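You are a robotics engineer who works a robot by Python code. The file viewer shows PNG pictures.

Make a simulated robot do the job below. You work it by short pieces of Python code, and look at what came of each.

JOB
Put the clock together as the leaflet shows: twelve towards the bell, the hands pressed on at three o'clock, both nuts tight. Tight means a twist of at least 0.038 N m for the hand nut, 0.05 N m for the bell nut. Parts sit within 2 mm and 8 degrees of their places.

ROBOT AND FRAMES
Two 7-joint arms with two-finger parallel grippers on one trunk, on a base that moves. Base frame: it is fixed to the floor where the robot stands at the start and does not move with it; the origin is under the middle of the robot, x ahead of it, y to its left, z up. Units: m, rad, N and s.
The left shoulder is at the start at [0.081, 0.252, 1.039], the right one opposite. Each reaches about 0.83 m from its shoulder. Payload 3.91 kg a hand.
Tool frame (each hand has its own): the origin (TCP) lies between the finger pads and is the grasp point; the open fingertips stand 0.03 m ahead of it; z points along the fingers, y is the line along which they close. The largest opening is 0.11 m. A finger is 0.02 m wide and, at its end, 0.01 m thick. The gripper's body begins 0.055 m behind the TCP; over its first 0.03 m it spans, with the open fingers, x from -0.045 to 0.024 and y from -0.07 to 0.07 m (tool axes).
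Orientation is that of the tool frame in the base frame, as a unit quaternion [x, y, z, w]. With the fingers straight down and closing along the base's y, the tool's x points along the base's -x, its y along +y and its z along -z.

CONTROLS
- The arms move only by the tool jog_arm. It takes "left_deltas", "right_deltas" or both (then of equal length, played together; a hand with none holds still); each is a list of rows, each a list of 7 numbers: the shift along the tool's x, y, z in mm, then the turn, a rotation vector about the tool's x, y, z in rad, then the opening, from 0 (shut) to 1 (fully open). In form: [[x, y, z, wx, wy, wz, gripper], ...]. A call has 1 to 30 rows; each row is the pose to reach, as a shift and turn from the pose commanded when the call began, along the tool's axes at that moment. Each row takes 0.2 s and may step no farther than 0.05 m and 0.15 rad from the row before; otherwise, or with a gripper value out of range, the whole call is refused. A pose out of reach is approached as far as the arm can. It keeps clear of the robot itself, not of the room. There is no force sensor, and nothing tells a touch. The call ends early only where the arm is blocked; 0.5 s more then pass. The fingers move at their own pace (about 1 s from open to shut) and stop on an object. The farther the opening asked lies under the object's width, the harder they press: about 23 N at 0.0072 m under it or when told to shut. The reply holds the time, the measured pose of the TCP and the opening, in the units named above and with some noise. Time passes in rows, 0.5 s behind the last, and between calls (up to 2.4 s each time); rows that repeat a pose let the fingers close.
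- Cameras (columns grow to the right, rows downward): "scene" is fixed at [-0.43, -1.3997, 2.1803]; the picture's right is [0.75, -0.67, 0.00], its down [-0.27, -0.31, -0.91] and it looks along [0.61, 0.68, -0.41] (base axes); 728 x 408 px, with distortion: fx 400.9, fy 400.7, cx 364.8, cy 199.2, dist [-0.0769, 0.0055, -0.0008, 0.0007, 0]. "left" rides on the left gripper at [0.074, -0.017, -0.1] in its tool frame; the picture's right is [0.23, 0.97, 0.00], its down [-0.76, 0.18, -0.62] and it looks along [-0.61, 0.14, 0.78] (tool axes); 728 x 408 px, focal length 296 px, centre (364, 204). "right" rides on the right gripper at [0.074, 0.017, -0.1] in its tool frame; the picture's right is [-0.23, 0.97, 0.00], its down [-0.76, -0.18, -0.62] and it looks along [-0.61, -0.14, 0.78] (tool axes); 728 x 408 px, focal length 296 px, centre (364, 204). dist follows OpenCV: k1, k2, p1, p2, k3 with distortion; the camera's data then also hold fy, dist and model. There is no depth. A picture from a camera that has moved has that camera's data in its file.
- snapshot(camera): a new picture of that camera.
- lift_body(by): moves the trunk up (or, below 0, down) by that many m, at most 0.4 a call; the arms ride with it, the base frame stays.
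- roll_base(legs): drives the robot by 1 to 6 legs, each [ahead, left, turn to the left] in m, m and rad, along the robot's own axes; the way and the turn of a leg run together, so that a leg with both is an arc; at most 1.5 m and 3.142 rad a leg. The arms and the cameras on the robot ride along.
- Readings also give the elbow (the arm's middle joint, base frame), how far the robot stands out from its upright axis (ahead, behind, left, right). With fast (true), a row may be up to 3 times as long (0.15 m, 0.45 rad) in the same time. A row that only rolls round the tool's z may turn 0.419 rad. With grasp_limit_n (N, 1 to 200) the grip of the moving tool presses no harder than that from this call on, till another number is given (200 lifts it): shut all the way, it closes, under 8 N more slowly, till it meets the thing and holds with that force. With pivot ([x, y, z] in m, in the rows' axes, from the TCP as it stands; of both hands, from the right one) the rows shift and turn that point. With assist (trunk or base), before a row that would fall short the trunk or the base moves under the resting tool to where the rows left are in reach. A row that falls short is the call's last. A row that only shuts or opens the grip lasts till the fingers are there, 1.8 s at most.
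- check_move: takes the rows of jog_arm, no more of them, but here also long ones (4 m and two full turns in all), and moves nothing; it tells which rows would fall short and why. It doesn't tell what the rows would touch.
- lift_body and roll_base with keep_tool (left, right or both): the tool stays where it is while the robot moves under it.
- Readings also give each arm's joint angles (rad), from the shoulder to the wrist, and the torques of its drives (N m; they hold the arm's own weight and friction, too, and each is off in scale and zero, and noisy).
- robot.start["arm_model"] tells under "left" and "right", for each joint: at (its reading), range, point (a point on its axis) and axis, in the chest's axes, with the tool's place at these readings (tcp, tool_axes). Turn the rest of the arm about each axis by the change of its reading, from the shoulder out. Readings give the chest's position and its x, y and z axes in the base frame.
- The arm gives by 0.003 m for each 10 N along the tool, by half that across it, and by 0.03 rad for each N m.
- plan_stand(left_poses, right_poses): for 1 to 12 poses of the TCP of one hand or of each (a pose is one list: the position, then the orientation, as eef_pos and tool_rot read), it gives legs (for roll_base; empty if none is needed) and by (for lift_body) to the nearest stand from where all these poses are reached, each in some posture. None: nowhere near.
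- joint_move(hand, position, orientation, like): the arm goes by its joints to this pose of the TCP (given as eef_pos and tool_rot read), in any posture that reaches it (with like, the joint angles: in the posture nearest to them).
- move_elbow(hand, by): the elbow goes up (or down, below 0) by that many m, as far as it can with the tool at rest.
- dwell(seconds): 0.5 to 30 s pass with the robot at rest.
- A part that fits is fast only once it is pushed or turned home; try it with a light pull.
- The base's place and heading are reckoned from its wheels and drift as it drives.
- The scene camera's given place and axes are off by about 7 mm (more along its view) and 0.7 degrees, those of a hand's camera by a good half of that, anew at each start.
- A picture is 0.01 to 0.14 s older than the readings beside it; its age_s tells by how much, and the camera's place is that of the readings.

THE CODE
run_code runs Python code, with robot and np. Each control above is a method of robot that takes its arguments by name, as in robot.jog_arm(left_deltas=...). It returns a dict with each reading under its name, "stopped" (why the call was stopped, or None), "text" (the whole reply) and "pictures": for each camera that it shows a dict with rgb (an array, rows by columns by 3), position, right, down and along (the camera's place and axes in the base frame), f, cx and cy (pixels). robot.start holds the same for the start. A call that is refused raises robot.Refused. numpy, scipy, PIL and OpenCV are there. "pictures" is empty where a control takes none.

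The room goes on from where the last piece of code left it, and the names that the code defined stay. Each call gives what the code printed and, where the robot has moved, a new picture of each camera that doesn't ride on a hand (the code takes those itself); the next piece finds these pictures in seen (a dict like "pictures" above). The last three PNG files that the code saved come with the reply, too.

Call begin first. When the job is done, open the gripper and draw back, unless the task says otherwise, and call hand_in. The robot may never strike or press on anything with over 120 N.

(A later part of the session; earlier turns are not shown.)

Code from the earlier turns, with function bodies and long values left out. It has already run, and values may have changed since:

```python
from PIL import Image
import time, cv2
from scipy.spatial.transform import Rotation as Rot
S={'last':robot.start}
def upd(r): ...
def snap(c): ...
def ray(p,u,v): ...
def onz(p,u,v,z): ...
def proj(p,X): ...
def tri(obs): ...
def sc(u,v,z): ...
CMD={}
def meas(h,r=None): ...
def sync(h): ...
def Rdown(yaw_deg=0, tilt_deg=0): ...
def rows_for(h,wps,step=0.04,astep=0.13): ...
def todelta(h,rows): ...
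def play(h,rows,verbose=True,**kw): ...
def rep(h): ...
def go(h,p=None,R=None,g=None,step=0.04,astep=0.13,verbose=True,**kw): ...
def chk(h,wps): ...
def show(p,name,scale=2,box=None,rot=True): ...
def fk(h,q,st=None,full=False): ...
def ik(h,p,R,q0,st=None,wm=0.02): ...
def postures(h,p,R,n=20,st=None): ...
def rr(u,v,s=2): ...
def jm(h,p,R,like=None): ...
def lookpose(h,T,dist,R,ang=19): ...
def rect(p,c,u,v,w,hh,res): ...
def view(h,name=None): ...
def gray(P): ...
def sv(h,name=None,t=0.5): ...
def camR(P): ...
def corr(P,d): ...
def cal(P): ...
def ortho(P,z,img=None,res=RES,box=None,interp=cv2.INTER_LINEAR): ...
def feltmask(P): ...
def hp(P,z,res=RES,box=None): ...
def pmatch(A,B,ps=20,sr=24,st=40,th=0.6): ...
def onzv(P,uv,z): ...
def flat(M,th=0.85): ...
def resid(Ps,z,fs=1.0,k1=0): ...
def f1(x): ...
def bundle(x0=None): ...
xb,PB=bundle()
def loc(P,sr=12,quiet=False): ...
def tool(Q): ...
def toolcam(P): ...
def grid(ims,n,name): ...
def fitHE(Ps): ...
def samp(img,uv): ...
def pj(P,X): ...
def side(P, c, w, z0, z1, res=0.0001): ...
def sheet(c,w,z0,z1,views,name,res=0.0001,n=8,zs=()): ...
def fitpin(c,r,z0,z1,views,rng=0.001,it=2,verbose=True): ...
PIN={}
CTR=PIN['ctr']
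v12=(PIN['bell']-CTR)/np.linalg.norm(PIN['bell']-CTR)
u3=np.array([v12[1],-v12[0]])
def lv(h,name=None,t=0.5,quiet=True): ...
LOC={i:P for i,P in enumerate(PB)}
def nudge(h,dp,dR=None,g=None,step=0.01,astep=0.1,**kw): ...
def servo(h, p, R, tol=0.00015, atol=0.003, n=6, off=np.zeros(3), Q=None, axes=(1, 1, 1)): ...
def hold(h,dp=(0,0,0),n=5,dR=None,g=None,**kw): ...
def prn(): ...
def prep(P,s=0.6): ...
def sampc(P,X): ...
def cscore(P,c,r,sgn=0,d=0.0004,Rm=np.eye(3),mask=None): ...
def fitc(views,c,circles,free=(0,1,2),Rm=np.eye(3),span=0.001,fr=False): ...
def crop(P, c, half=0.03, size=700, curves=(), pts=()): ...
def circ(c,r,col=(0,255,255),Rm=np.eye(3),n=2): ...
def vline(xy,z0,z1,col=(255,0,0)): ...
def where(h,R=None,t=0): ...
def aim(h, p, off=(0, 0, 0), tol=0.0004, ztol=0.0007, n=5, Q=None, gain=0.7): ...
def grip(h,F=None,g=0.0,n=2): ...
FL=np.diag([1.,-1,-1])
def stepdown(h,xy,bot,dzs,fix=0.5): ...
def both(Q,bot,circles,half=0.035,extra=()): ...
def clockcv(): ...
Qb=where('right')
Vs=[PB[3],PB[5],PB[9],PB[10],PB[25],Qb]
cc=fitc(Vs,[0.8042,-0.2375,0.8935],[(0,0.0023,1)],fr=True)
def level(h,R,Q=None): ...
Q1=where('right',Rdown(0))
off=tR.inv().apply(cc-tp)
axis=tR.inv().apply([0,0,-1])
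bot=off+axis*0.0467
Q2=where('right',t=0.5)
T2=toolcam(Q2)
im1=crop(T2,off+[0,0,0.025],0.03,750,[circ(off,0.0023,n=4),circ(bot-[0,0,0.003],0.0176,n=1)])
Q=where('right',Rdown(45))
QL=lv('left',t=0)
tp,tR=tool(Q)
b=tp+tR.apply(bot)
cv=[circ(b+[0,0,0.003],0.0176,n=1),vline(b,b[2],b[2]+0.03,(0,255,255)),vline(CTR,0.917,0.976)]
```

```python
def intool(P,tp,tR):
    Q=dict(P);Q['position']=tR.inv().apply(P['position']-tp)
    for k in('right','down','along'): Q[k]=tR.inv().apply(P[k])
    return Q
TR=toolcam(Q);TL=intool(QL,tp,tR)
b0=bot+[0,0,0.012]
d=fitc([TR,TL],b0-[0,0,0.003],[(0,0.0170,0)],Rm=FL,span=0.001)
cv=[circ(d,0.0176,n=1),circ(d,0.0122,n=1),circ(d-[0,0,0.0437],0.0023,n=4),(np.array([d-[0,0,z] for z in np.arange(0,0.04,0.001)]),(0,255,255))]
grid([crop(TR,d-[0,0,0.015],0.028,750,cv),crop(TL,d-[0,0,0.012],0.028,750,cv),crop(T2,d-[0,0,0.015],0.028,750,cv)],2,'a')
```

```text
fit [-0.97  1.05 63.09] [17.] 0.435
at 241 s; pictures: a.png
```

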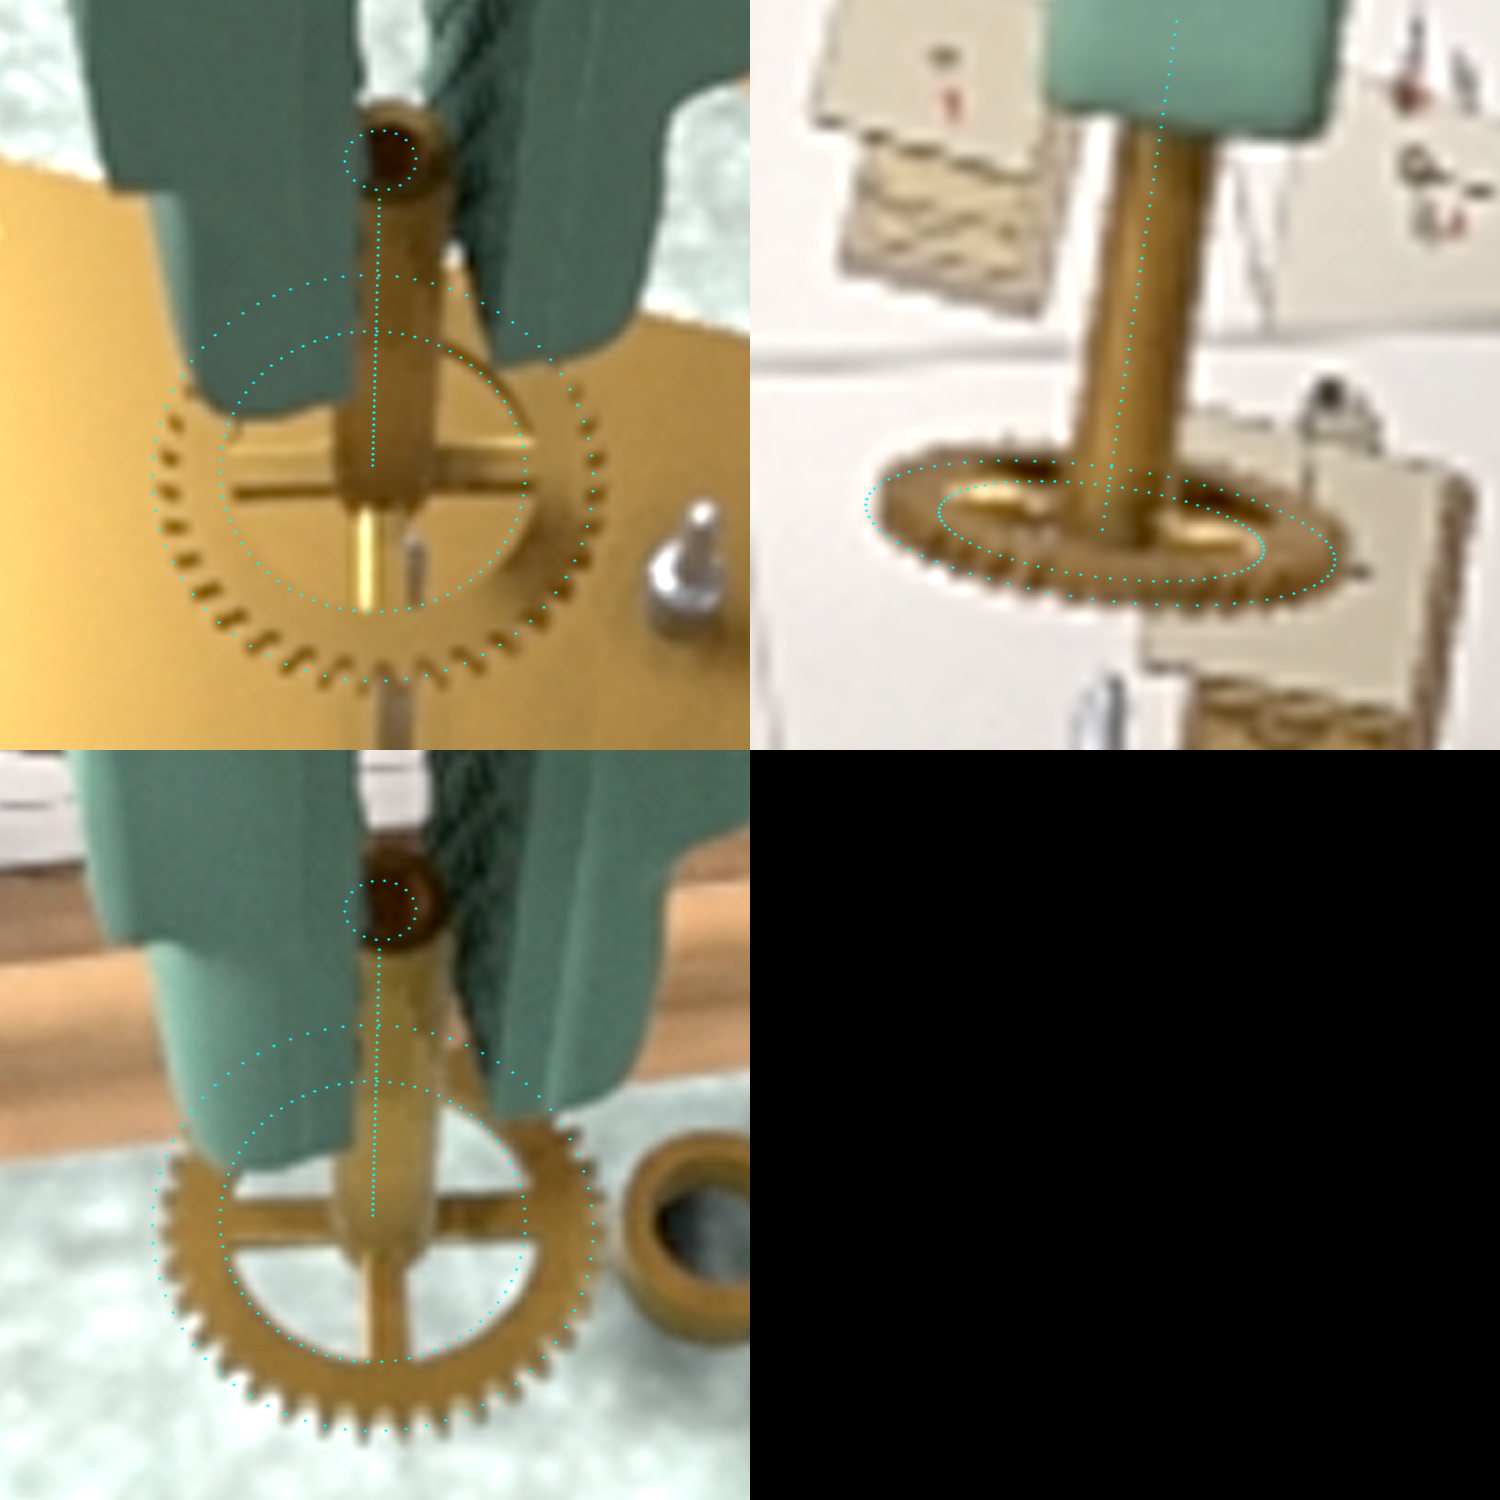

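```python
def lat(P,c,r,z0,z1,rng=0.0015):
    res=0.00005;im,u=side(P,c,2*(r+rng+0.002),z0,z1,res);pr=np.log(im.astype(float).mean(0)+10)
    g=np.linalg.norm(cv2.GaussianBlur(np.gradient(pr,axis=0),(1,0),sigmaX=0.01,sigmaY=4),axis=1);xs=(np.arange(len(g))+.5)*res-len(g)*res/2
    o=np.arange(-rng,rng,res/2);best=max(((np.sqrt(np.interp(o-q,xs,g)*np.interp(o+q,xs,g)),q) for q in r+np.arange(-4,5)*1e-4),key=lambda a:a[0].max())
    return o[best[0].argmax()],u[:2],best[1]
bot=np.array([-0.0001,0.00015,0.0647]);b=tp+tR.apply(bot);print(b)
for z in (0.012,0.018,0.024):
    print(z,[(round(o*1000,2),u,round(q*1000,2)) for o,u,q in [lat(QL,b,0.004,b[2]+z-0.002,b[2]+z+0.002)]])
print('arbor in left',lat(QL,CTR,0.002,0.958,0.97))
t2,R2=tool(Q2);b2=t2+R2.apply(bot)
for z in (0.008,0.014): print(z,lat(Q2,b2,0.004,b2[2]+z-0.002,b2[2]+z+0.002),lat(Q,b,0.004,b[2]+z-0.002,b[2]+z+0.002))
d=bot-[0,0,0.003]
cv=[circ(d,0.0176,n=1),circ(d,0.0122,n=1),circ(d-[0,0,0.0437],0.0023,n=4),(np.array([d-[0,0,z] for z in np.arange(0,0.04,0.001)]),(0,255,255))]
grid([crop(T2,d-[0,0,0.015],0.028,750,cv),crop(TL,d-[0,0,0.012],0.028,750,cv)],2,'a')
```

```text
[0.6897 0.0244 0.9849]
0.012 [(np.float64(-0.12), array([-0.7118, -0.7023]), np.float64(3.6))]
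0.018 [(np.float64(-0.22), array([-0.7118, -0.7023]), np.float64(3.6))]
0.024 [(np.float64(-0.27), array([-0.7118, -0.7023]), np.float64(3.6))]
arbor in left (np.float64(0.0005500000000000053), array([-0.7142, -0.6999]), np.float64(0.0016))
0.008 (np.float64(-0.0002249999999999967), array([-0.2546, -0.967 ]), np.float64(0.0038)) (np.float64(-0.0002249999999999967), array([ 0.4918, -0.8707]), np.float64(0.0039000000000000003))
0.014 (np.float64(-0.00012499999999999642), array([-0.2546, -0.967 ]), np.float64(0.0038)) (np.float64(0.0002750000000000046), array([ 0.4918, -0.8707]), np.float64(0.0036))
at 241 s; pictures: a.png
```

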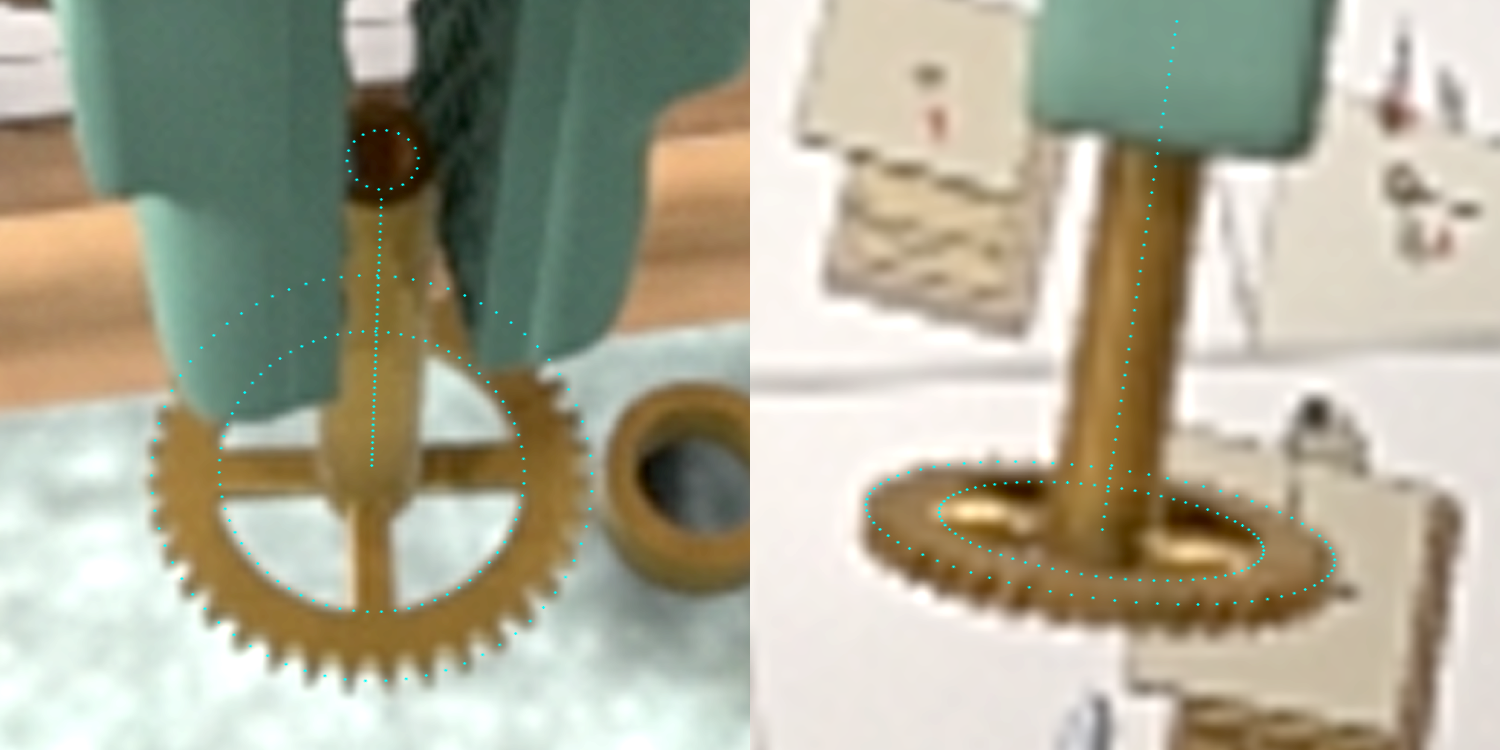

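```python
bot=np.array([-0.0001,0.00025,0.0648])
aim('right',[*CTR,0.982],bot,tol=0.001,ztol=0.0015)
Q=aim('right',[*CTR,0.978],bot,tol=0.0004,ztol=0.0008,n=7)
Q=stepdown('right',CTR,bot,[3.5,3.5])
QL=both(Q,bot,[(0.0467,0.0023),(0.003,0.0176)],half=0.04,extra=[vline(CTR,0.917,0.976)])
```

```text
aim err [ 0.36 -1.82 -2.83] n 128
  aim err [-1.31 -0.28 -0.61] n 129
  aim err [ 0.2   0.57 -0.46] n 134
  aim err [ 0.21  0.62 -4.46] n 133
  aim err [ 0.24  0.58 -0.2 ] n 132
  aim err [ 0.16  0.65 -0.36] n 132
  aim err [ 0.89  0.   -0.33] n 133
  aim err [ 0.25 -0.9  -0.22] n 130
  aim err [-0.43 -0.27 -0.14] n 131
  aim err [-0.51 -0.14 -0.04] n 132
  aim err [0.9  0.04 0.03] n 134
  bottom z 973.69 lat [-0.76  0.07] vis-cmd [-0.67  1.29  0.61] rot [-0.1  1.  -3.3] w 0.0078 tq [19.08, 2.26, 5.57, -1.27]
  bottom z 970.25 lat [-0.52 -0.16] vis-cmd [-0.5   1.1   0.67] rot [-0.8 -0.1 -3.2] w 0.0078 tq [18.52, 2.05, 5.57, -1.7]
at 247 s; pictures: scene, a.png
```

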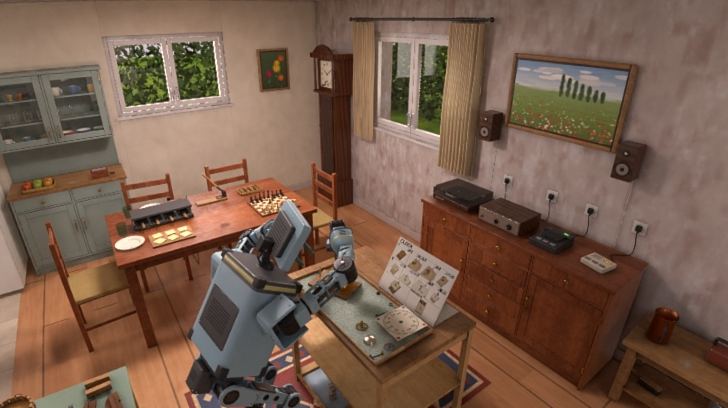

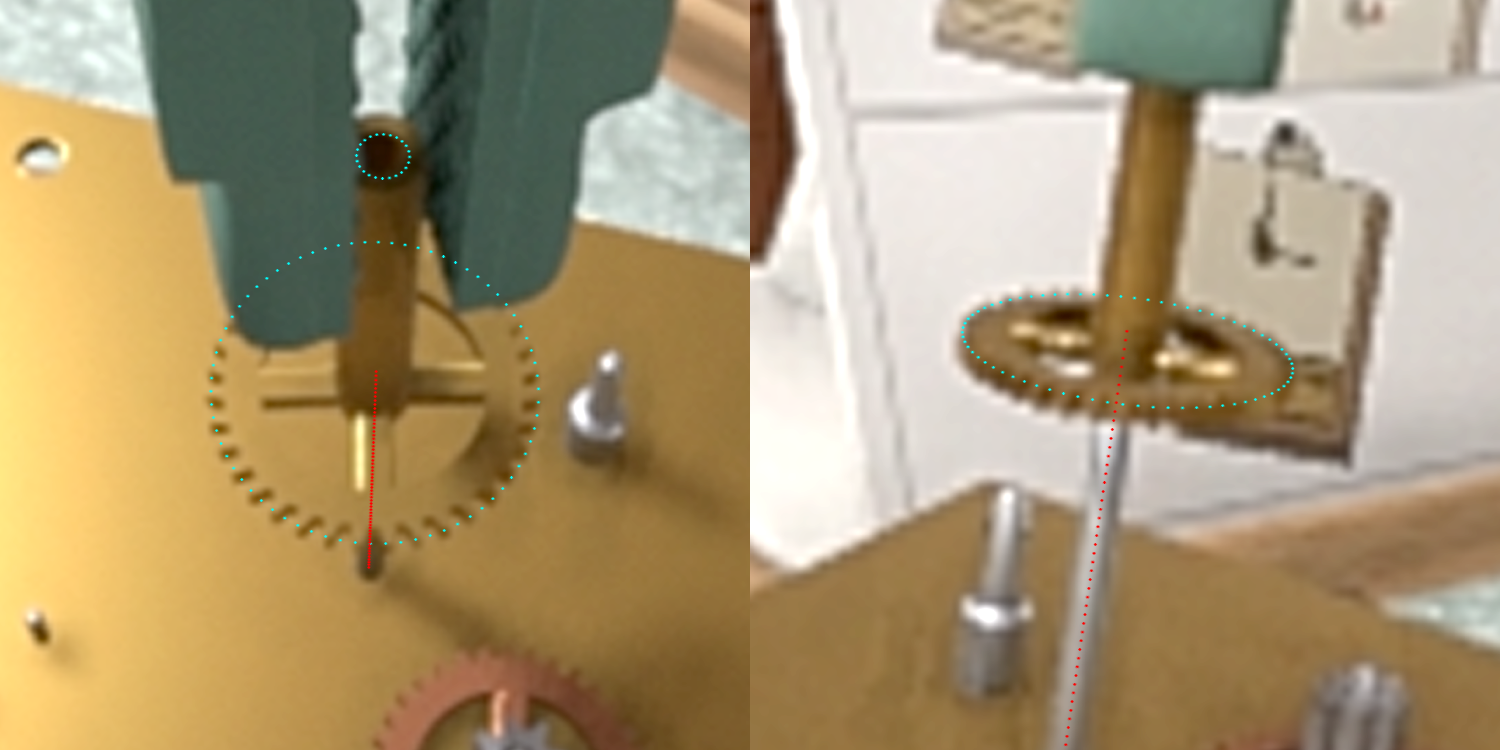

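```python
def stepdown(h,xy,bot,dzs,base=None,lim=1.8):
    for dz in dzs:
        hold(h,[0,0,-dz/1000],n=2);Q=lv(h,t=0);tp,tR=tool(Q);b=tp+tR.apply(bot);vc=(tp-CMD[h][0])*1000
        print('  bottom z %.2f'%(b[2]*1000),'lat',np.round((b[:2]-xy)*1000,2),'vis-cmd',np.round(vc,2),'rot',np.round((tR*CMD[h][1].inv()).as_rotvec()*1000,1),'w',S['last'][h+'_gripper_width'],'tq',S['last'][h+'_joint torques'][:4])
        if base is not None and vc[2]-base>lim: print('  resistance');break
    return Q
hold('right',[0.0002,0,0],n=1)
Q=stepdown('right',CTR,bot,[5]*9+[2],base=0.8)
QL=both(Q,bot,[(0.0467,0.0023),(0.003,0.0176)],half=0.035,extra=[vline(CTR,0.917,0.976)])
m=(CTR+PIN['mn'])/2
Image.fromarray(ortho(Q,0.9215,res=0.00008,box=(m[0]-0.04,m[0]+0.04,m[1]-0.04,m[1]+0.04),interp=cv2.INTER_CUBIC)[0]).save('b.png')
```

```text
bottom z 964.82 lat [-0.49 -0.1 ] vis-cmd [-0.64  1.18  0.24] rot [-1.   0.4 -2.8] w 0.0078 tq [19.02, 2.07, 5.8, -1.46]
  bottom z 959.61 lat [-0.51 -0.17] vis-cmd [-0.61  1.09  0.03] rot [-0.7  1.  -3.6] w 0.0078 tq [18.88, 1.98, 5.61, -1.3]
  bottom z 954.47 lat [-0.43 -0.76] vis-cmd [-0.66  0.36 -0.11] rot [ 1.4 -0.9 -3.7] w 0.0078 tq [18.77, 1.73, 5.3, -1.31]
  bottom z 950.22 lat [-0.4  -0.77] vis-cmd [-0.57  0.46  0.63] rot [-0.3 -0.  -3.8] w 0.0078 tq [18.51, 1.14, 5.63, -1.6]
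  bottom z 945.84 lat [-0.27 -0.83] vis-cmd [-0.4   0.41  1.26] rot [-0.5  0.5 -3.7] w 0.0078 tq [18.6, 1.94, 5.7, -1.23]
  bottom z 939.74 lat [-0.31 -0.8 ] vis-cmd [-0.45  0.41  0.16] rot [ 0.1  0.5 -3.8] w 0.0078 tq [19.56, 1.2, 5.87, -1.71]
  bottom z 934.80 lat [-0.14 -0.71] vis-cmd [-0.3   0.54  0.22] rot [-0.6  0.2 -3.6] w 0.0078 tq [18.91, 1.98, 5.77, -1.26]
  bottom z 930.33 lat [-0.2  -0.88] vis-cmd [-0.33  0.38  0.75] rot [-0.8  0.6 -3.4] w 0.0078 tq [18.61, 1.83, 5.84, -1.13]
  bottom z 924.64 lat [-0.33 -0.83] vis-cmd [-0.45  0.42  0.06] rot [-0.5  0.8 -3.5] w 0.0078 tq [19.1, 1.71, 5.82, -1.28]
  bottom z 923.54 lat [-0.33 -0.82] vis-cmd [-0.45  0.42  0.96] rot [-0.4  0.7 -3.5] w 0.0078 tq [18.92, 1.72, 5.79, -1.19]
at 253 s; pictures: scene, a.png, b.png
```

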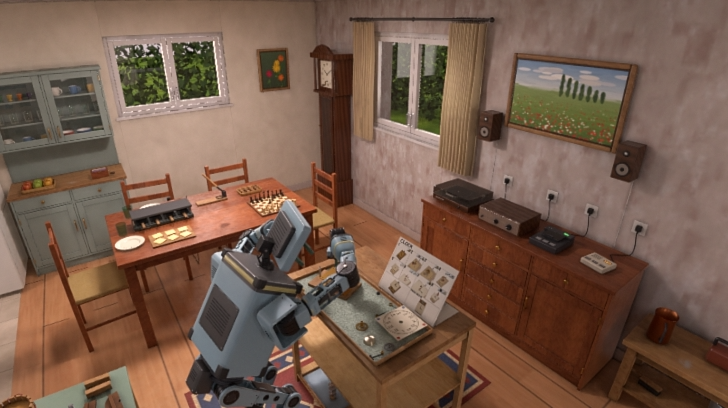

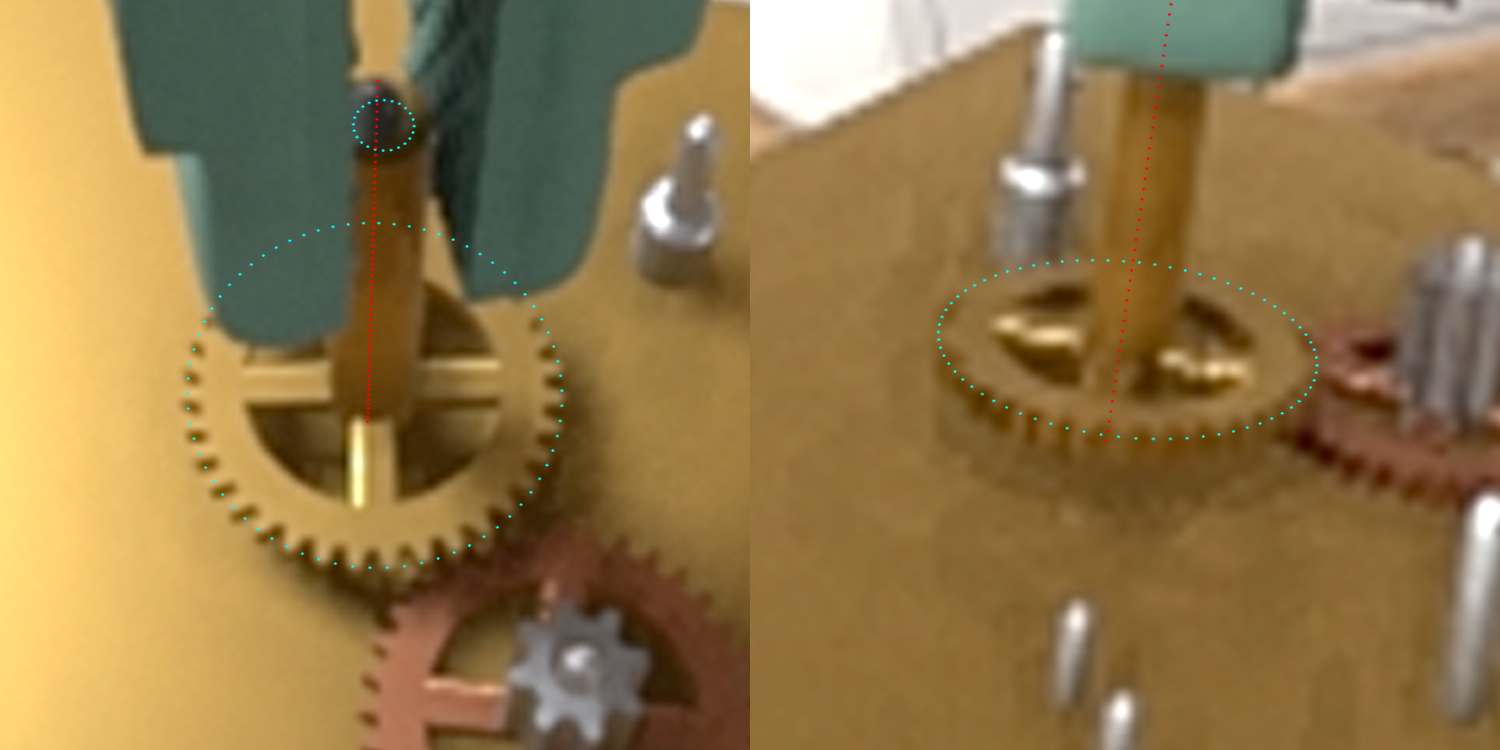

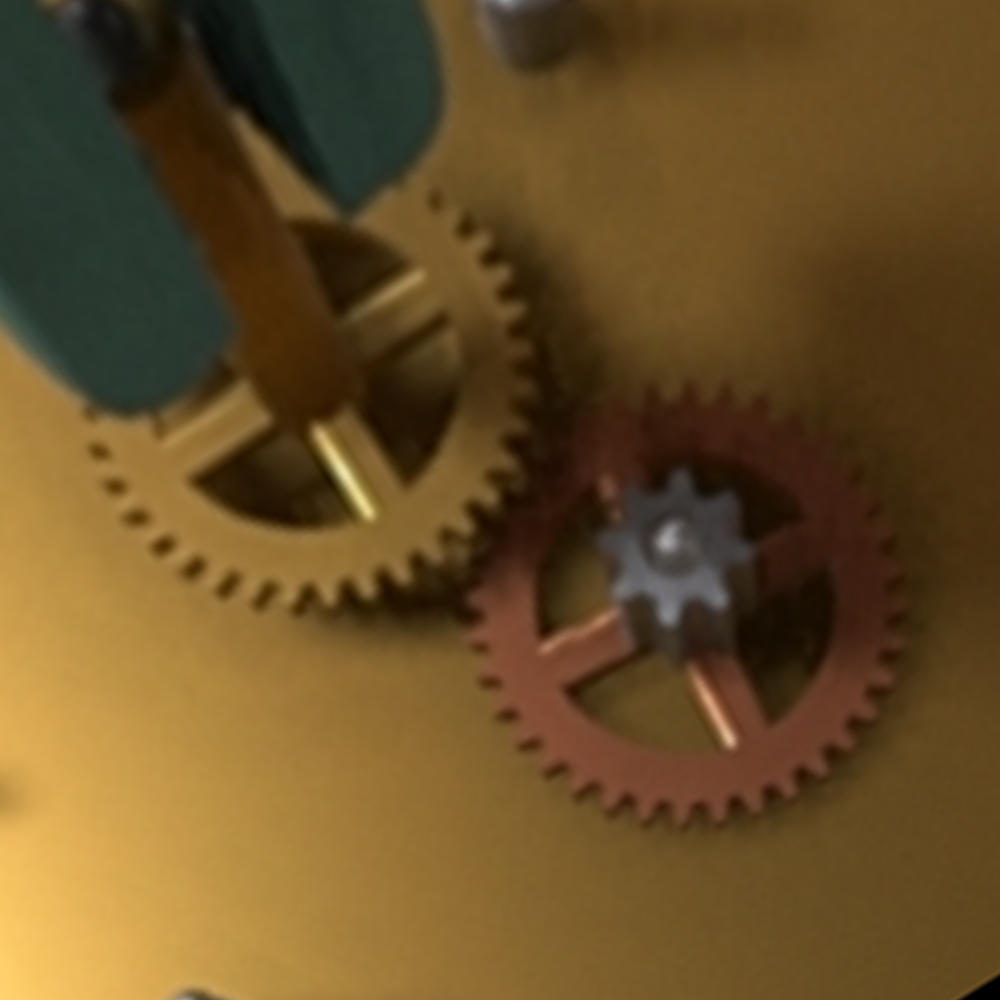

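```python
def phase(P,c,r,a0,a1,Ns=range(8,90),chan=None,top=3):
    th=np.radians(np.linspace(a0,a1,720));s=sampc(P,np.array(c)+r*np.c_[np.cos(th),np.sin(th),0*th]);s=np.log(s+10)
    s=s.sum(1) if chan is None else s@np.array(chan)
    s=s-cv2.GaussianBlur(s[:,None],(1,0),sigmaX=.01,sigmaY=40)[:,0];w=np.hanning(720)
    out=sorted([(abs((s*w*np.exp(1j*N*th)).sum()),N,np.angle((s*w*np.exp(1j*N*th)).sum())) for N in Ns],reverse=True)[:top]
    return [(round(a,1),N,round(np.degrees(p)/N,2)) for a,N,p in out]
tp,tR=tool(Q);b=tp+tR.apply(bot)
print('cannon',phase(Q,b+[0,0,0.003],0.0168,130,330))
print('minute',phase(Q,[*PIN['mn'],0.921],0.0168,120,400,chan=(1,-1,0)))
print('pinion',phase(Q,[*PIN['mn'],0.9333],0.0048,0,360,chan=(-1,0,1),Ns=range(6,14)))
d=PIN['mn']-CTR;print(np.degrees(np.arctan2(d[1],d[0])))
```

```text
cannon [(np.float64(173.3), 35, np.float64(-0.14)), (np.float64(153.5), 36, np.float64(-3.8)), (np.float64(134.8), 34, np.float64(3.76))]
minute [(np.float64(7.2), 34, np.float64(1.6)), (np.float64(6.4), 35, np.float64(-1.35)), (np.float64(4.2), 33, np.float64(4.72))]
pinion [(np.float64(28.0), 8, np.float64(-7.09)), (np.float64(27.9), 7, np.float64(15.96)), (np.float64(14.1), 6, np.float64(-15.8))]
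-118.39934458148122
at 253 s; pictures: none, as the robot has not moved
```

```python
Qm=[LOC[i] for i in sorted(LOC) if LOC[i]['h']=='right' and abs(tool(LOC[i])[0][2]-1.02594)<1e-4][0]
print('minute',phase(Qm,[*PIN['mn'],0.9208],0.0168,0,360,chan=(1,-1,0)),phase(Qm,[*PIN['mn'],0.9208],0.0168,0,360))
print('minute now',phase(Q,[*PIN['mn'],0.9208],0.0168,130,400,chan=(1,-1,0),Ns=[36]))
print('cannon tray',phase(Qb,[0.8051,-0.2376,0.8489],0.0168,70,290,chan=(1,0,-1)))
print('cannon now',phase(Q,b+[0,0,0.003],0.0168,200,280,Ns=[35,36]))
print('hour',phase(PB[2],[0.5732,-0.2957,0.849],0.029,0,360,chan=(1,0,-1)))
```

```text
minute [(np.float64(7.0), 35, np.float64(-2.24)), (np.float64(4.4), 34, np.float64(2.41)), (np.float64(4.1), 36, np.float64(3.29))] [(np.float64(80.7), 35, np.float64(2.97)), (np.float64(58.4), 36, np.float64(-1.58)), (np.float64(47.5), 34, np.float64(-2.87))]
minute now [(np.float64(2.2), 36, np.float64(-4.01))]
cannon tray [(np.float64(7.4), 37, np.float64(4.86)), (np.float64(6.4), 38, np.float64(-0.3)), (np.float64(4.9), 36, np.float64(0.44))]
cannon now [(np.float64(172.2), 35, np.float64(-0.13)), (np.float64(167.5), 36, np.float64(-3.47))]
hour [(np.float64(4.5), 8, np.float64(-17.76)), (np.float64(4.3), 70, np.float64(-1.59)), (np.float64(3.9), 69, np.float64(0.99))]
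at 253 s; pictures: none, as the robot has not moved
```

```python
hold('right',[0.0002,0.0004,0],dR=Rot.from_euler('z',2.1,degrees=True),n=2)
Q=stepdown('right',CTR,bot,[2,2,1.5,1.2],base=0.6,lim=1.5)
QL=both(Q,bot,[(0.0467,0.0023),(0.003,0.0176)],half=0.035,extra=[vline(CTR,0.917,0.976)])
```

```text
bottom z 921.98 lat [ 0.17 -0.11] vis-cmd [-0.15  0.73  1.39] rot [-0.3  0.7  2.7] w 0.0078 tq [18.78, 1.82, 5.81, -1.1]
  bottom z 919.78 lat [ 0.2  -0.09] vis-cmd [-0.14  0.76  1.2 ] rot [-0.4  0.5  2.4] w 0.0078 tq [18.95, 1.79, 5.85, -1.15]
  bottom z 917.61 lat [ 0.29 -0.12] vis-cmd [-0.04  0.72  0.53] rot [-0.3  0.4  2.4] w 0.0078 tq [19.03, 1.66, 5.83, -1.17]
  bottom z 917.02 lat [ 0.22 -0.07] vis-cmd [-0.14  0.76  1.14] rot [-0.1  0.   2.4] w 0.0078 tq [18.57, 1.62, 5.7, -1.2]
at 256 s; pictures: scene, a.png
```

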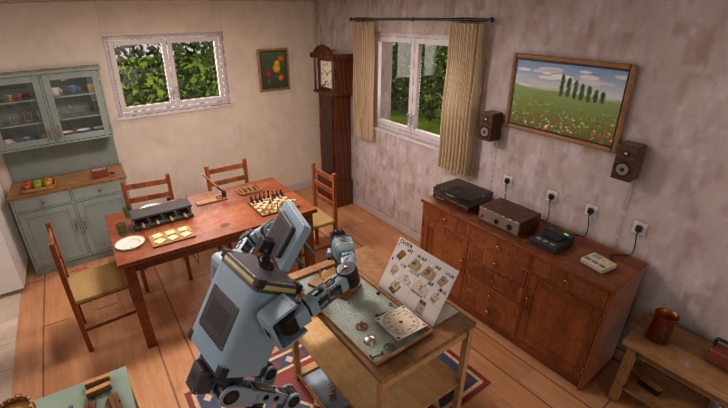

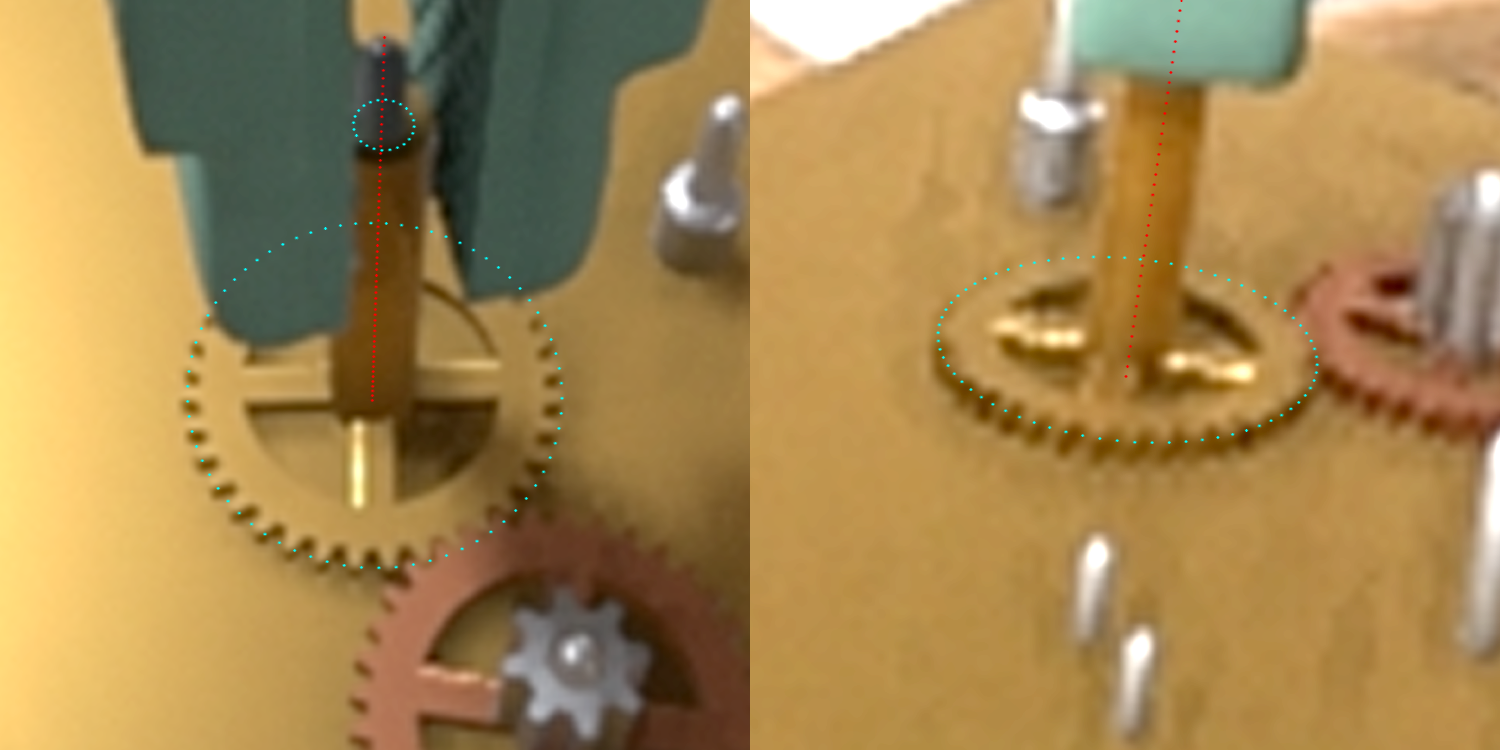

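```python
Q=stepdown('right',CTR,bot,[1.5])
grip('right',g=0.2)
nudge('right',[0,0,0.03],step=0.01);nudge('right',[0,0,0.04],step=0.02)
Q=where('right',t=0.5);QL=lv('left',t=0)
b=np.r_[CTR,0.917];cv=[circ(b+[0,0,0.0467],0.004,n=4),circ(b+[0,0,0.003],0.0176)]+clockcv()
ims=[crop(Q,b,0.07,750,cv),crop(QL,b+[0,0,0.025],0.045,750,cv)]
go('right',[0.62,-0.2,1.03],Rdown(15,0),verbose=False)
go('right',[0.573,-0.296,0.94],Rdown(0,0),g=0.28,verbose=False);hold('right',n=3);Qb=where('right')
Vs=[PB[0],PB[2],PB[6],PB[23],PB[24],Qb]
ch=fitc(Vs,[0.5735,-0.2955,0.8795],[(0,0.0044,1)],fr=True)
ims+=[crop(P,ch-[0,0,0.02],0.04,750,[circ(ch,0.0044,n=4),circ(ch,0.0065,n=4),circ([ch[0],ch[1],0.849],0.030)]) for P in (Qb,PB[23])]
grid(ims,2,'a')
```

```text
bottom z 917.01 lat [ 0.24 -0.08] vis-cmd [-0.15  0.74  2.63] rot [ 0.  -0.4  2.3] w 0.0078 tq [16.39, 1.35, 4.78, -0.63]
width 0.0215
  tcp [ 689.56   22.51 1049.42] vis-cmd [-0.86  0.91  0.23] rot [ 0.3 -0.7  2.6] n 122 w 0.0215
  tcp [ 572.64 -295.2   940.07] vis-cmd [-0.36  0.8   0.07] rot [-2.   1.1 -1.7] n 398 w 0.0306
fit [ 572.23 -295.56  880.36] [4.11] 0.672
at 263 s; pictures: scene, a.png
```

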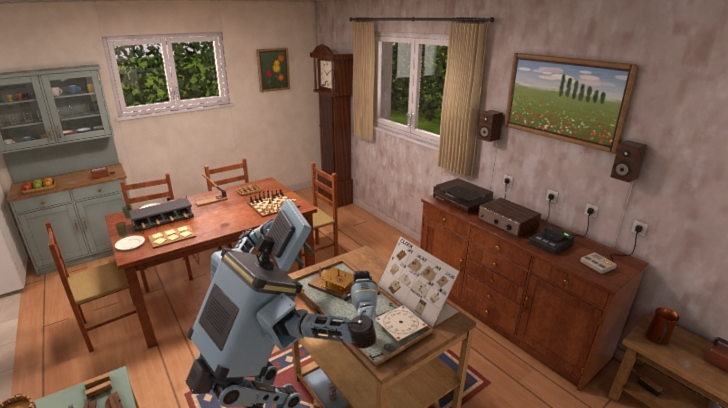

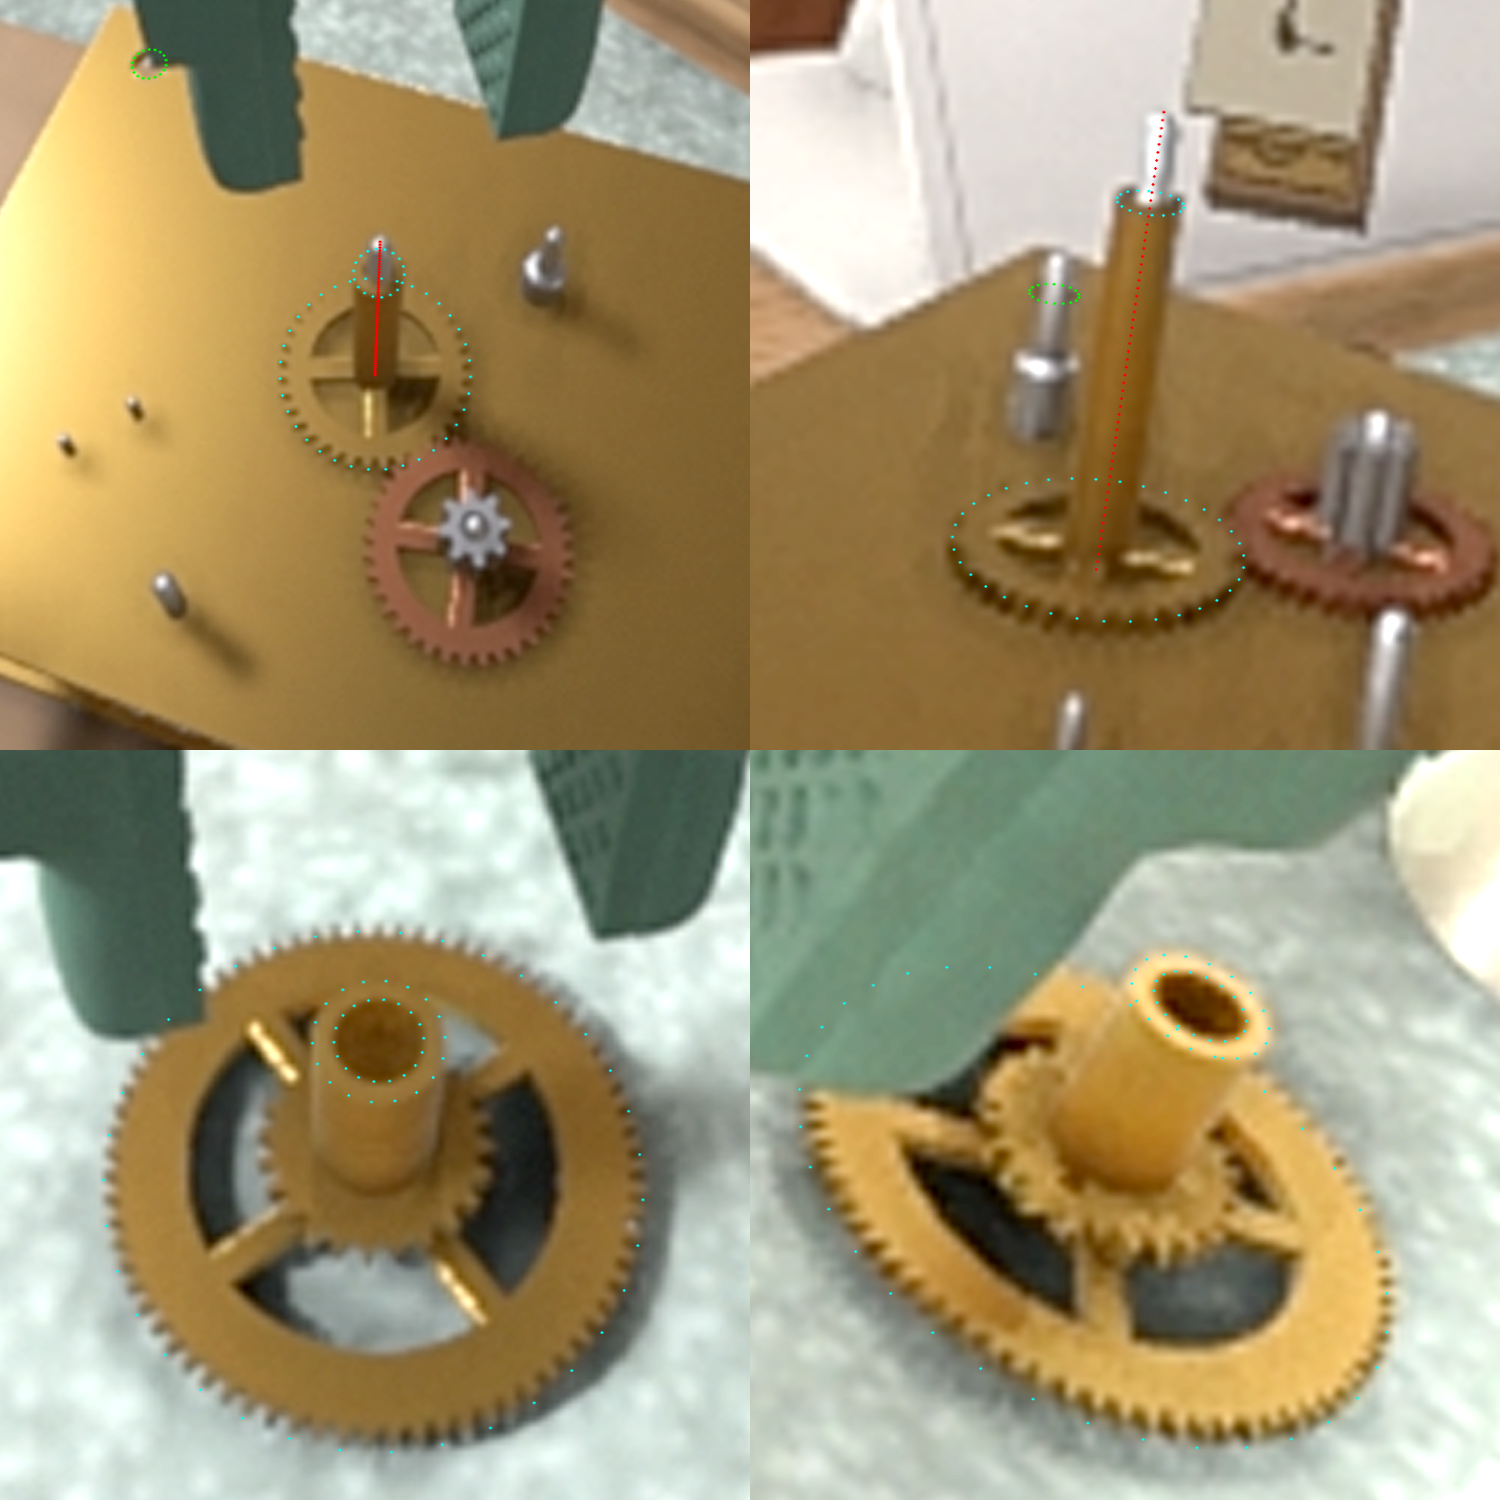

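```python
level('right',Rdown(0),Qb)
aim('right',[ch[0],ch[1],0.915],tol=0.001,ztol=0.002)
Q=aim('right',[ch[0],ch[1],0.893],tol=0.0007,ztol=0.001)
grip('right',14,n=4);hold('right',n=4)
Q1=where('right',Rdown(0));tp,tR=tool(Q1)
off=tR.inv().apply(ch-tp);print(off*1000);axis=tR.inv().apply([0,0,-1]);off[1]=0.0002;axis[1]=0
HH=0.0345;bot=off+axis*HH
nudge('right',[0,0,0.012],step=0.004);nudge('right',[0,0,0.04],step=0.02)
Q2=where('right',t=0.5);T2=toolcam(Q2)
im1=crop(T2,off+[0,0,0.025],0.035,750,[circ(off,0.0044,n=4),circ(bot-[0,0,0.004],0.030,n=1)])
go('right',[0.62,-0.17,1.05],Rdown(25,0),verbose=False)
go('right',[*CTR,1.05],Rdown(45,0),step=0.025,verbose=False);hold('right',n=3)
Q=where('right',Rdown(45));QL=lv('left',t=0);tp,tR=tool(Q);b=tp+tR.apply(bot);print(b)
cv=[circ(b+[0,0,0.004],0.030,n=1),vline(b,b[2],b[2]+0.03,(0,255,255)),vline(CTR,0.917,0.976)]
grid([im1,crop(QL,b,0.04,750,cv)],2,'a')
```

```text
level [ 2.  -1.1  1.7]
  aim err [ -0.45  -0.4  -25.08] n 402
  aim err [-0.14  1.01 -1.09] n 342
  aim err [-0.04 -0.26 -1.16] n 341
  aim err [ -0.05  -0.26 -23.16] n 341
  aim err [-0.68 -0.26  0.94] n 275
  aim err [-0.09  0.57 -0.14] n 279
width 0.0122
  tcp [ 572.17 -296.07  893.28] vis-cmd [0.24 0.06 1.63] rot [-1.9  0.8 -1.2] n 286 w 0.0122
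[-0.0741  0.5382 12.9156]
  tcp [ 570.39 -296.35  944.69] vis-cmd [-1.54 -0.21  1.03] rot [-4.   2.2 -2.9] n 410 w 0.0122
  tcp [ 688.34   22.71 1050.22] vis-cmd [-1.61  0.06  0.22] rot [-5.  -0.7 -1.4] n 125 w 0.0122
[0.6883 0.0227 1.0028]
at 278 s; pictures: scene, a.png
```

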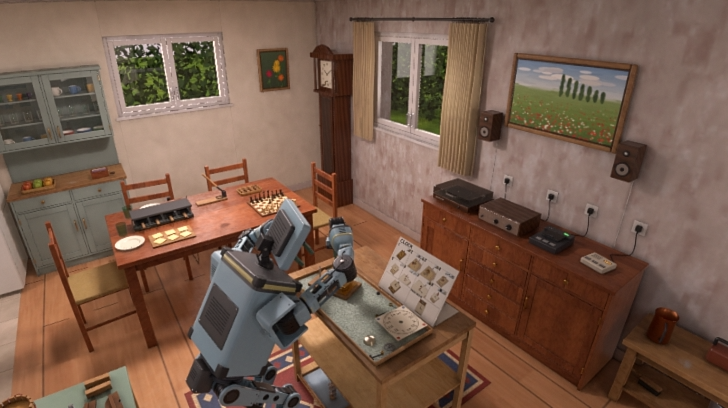

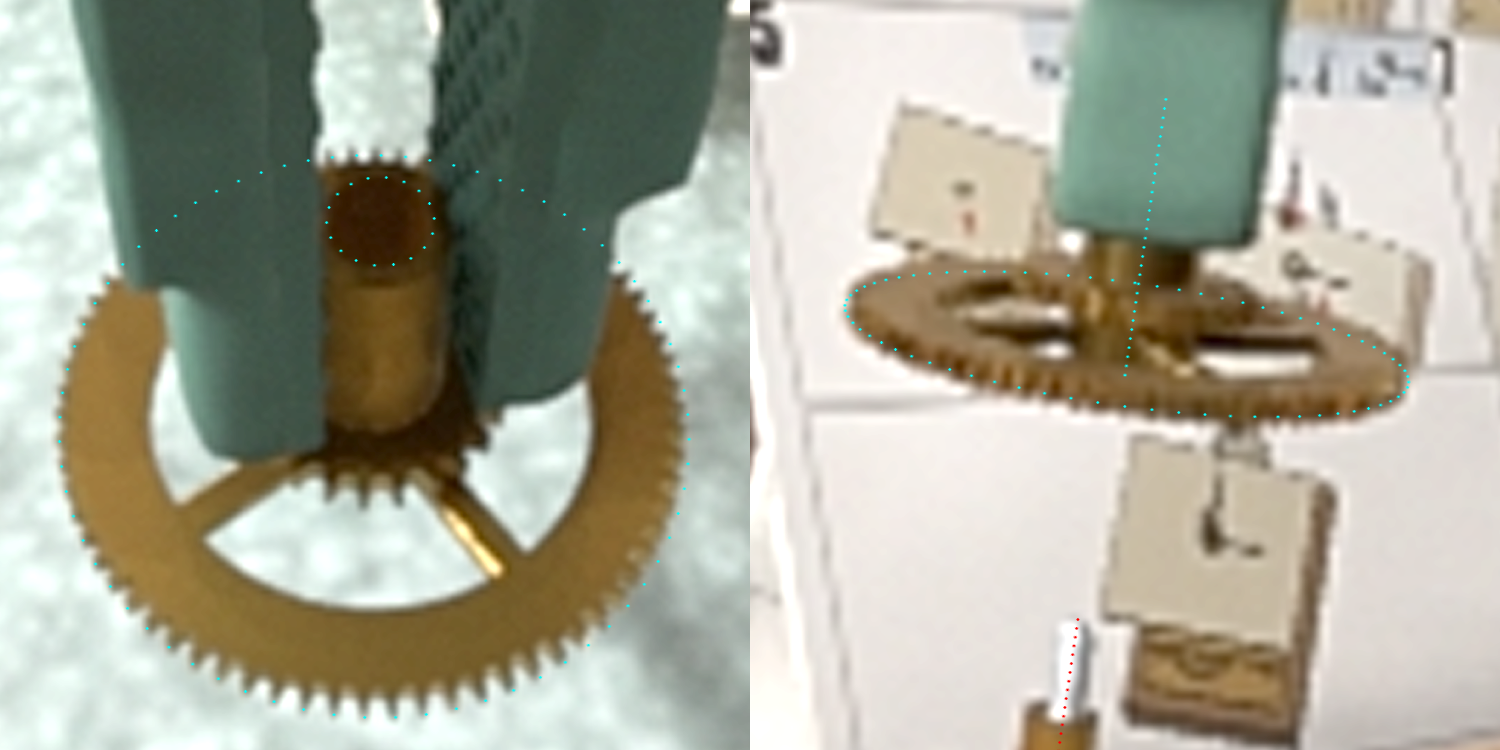

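```python
level('right',Rdown(45),Q)
aim('right',[*CTR,0.981],bot,tol=0.0008,ztol=0.002)
aim('right',[*CTR,0.971],bot,tol=0.0008,ztol=0.002)
Q=aim('right',[*CTR,0.9655],bot,tol=0.0004,ztol=0.0008,n=7)
vc=(tool(Q)[0]-CMD['right'][0])*1000;print(vc)
Q=stepdown('right',CTR,bot,[2.5,2.5,2.5],base=vc[2])
QL=both(Q,bot,[(HH,0.0044),(0.004,0.03)],half=0.04,extra=[vline(CTR,0.917,0.976)])
```

```text
level [5.  0.7 1.4]
  aim err [  0.15  -0.12 -21.52] n 121
  aim err [-0.09 -0.84  0.46] n 123
  aim err [-0.29  0.67 -0.44] n 124
  aim err [ -0.27   0.69 -10.43] n 124
  aim err [ 0.47 -1.42 -0.39] n 122
  aim err [ 0.17  0.17 -0.3 ] n 120
  aim err [ 0.18  0.16 -5.8 ] n 121
  aim err [0.36 0.13 0.18] n 120
[-0.5921  0.1638  0.4345]
  bottom z 963.32 lat [-0.39 -0.06] vis-cmd [-0.63  0.24  0.94] rot [ 2.1 -0.6 -2.9] w 0.0122 tq [18.97, 1.93, 5.81, -1.12]
  bottom z 960.88 lat [-0.32 -0.14] vis-cmd [-0.55  0.17  0.99] rot [ 1.9 -0.5 -3. ] w 0.0122 tq [19.16, 1.91, 5.85, -1.07]
  bottom z 958.13 lat [-0.3  -0.12] vis-cmd [-0.56  0.19  0.74] rot [ 2.  -0.9 -2.9] w 0.0122 tq [19.01, 1.87, 5.88, -1.12]
at 285 s; pictures: scene, a.png
```

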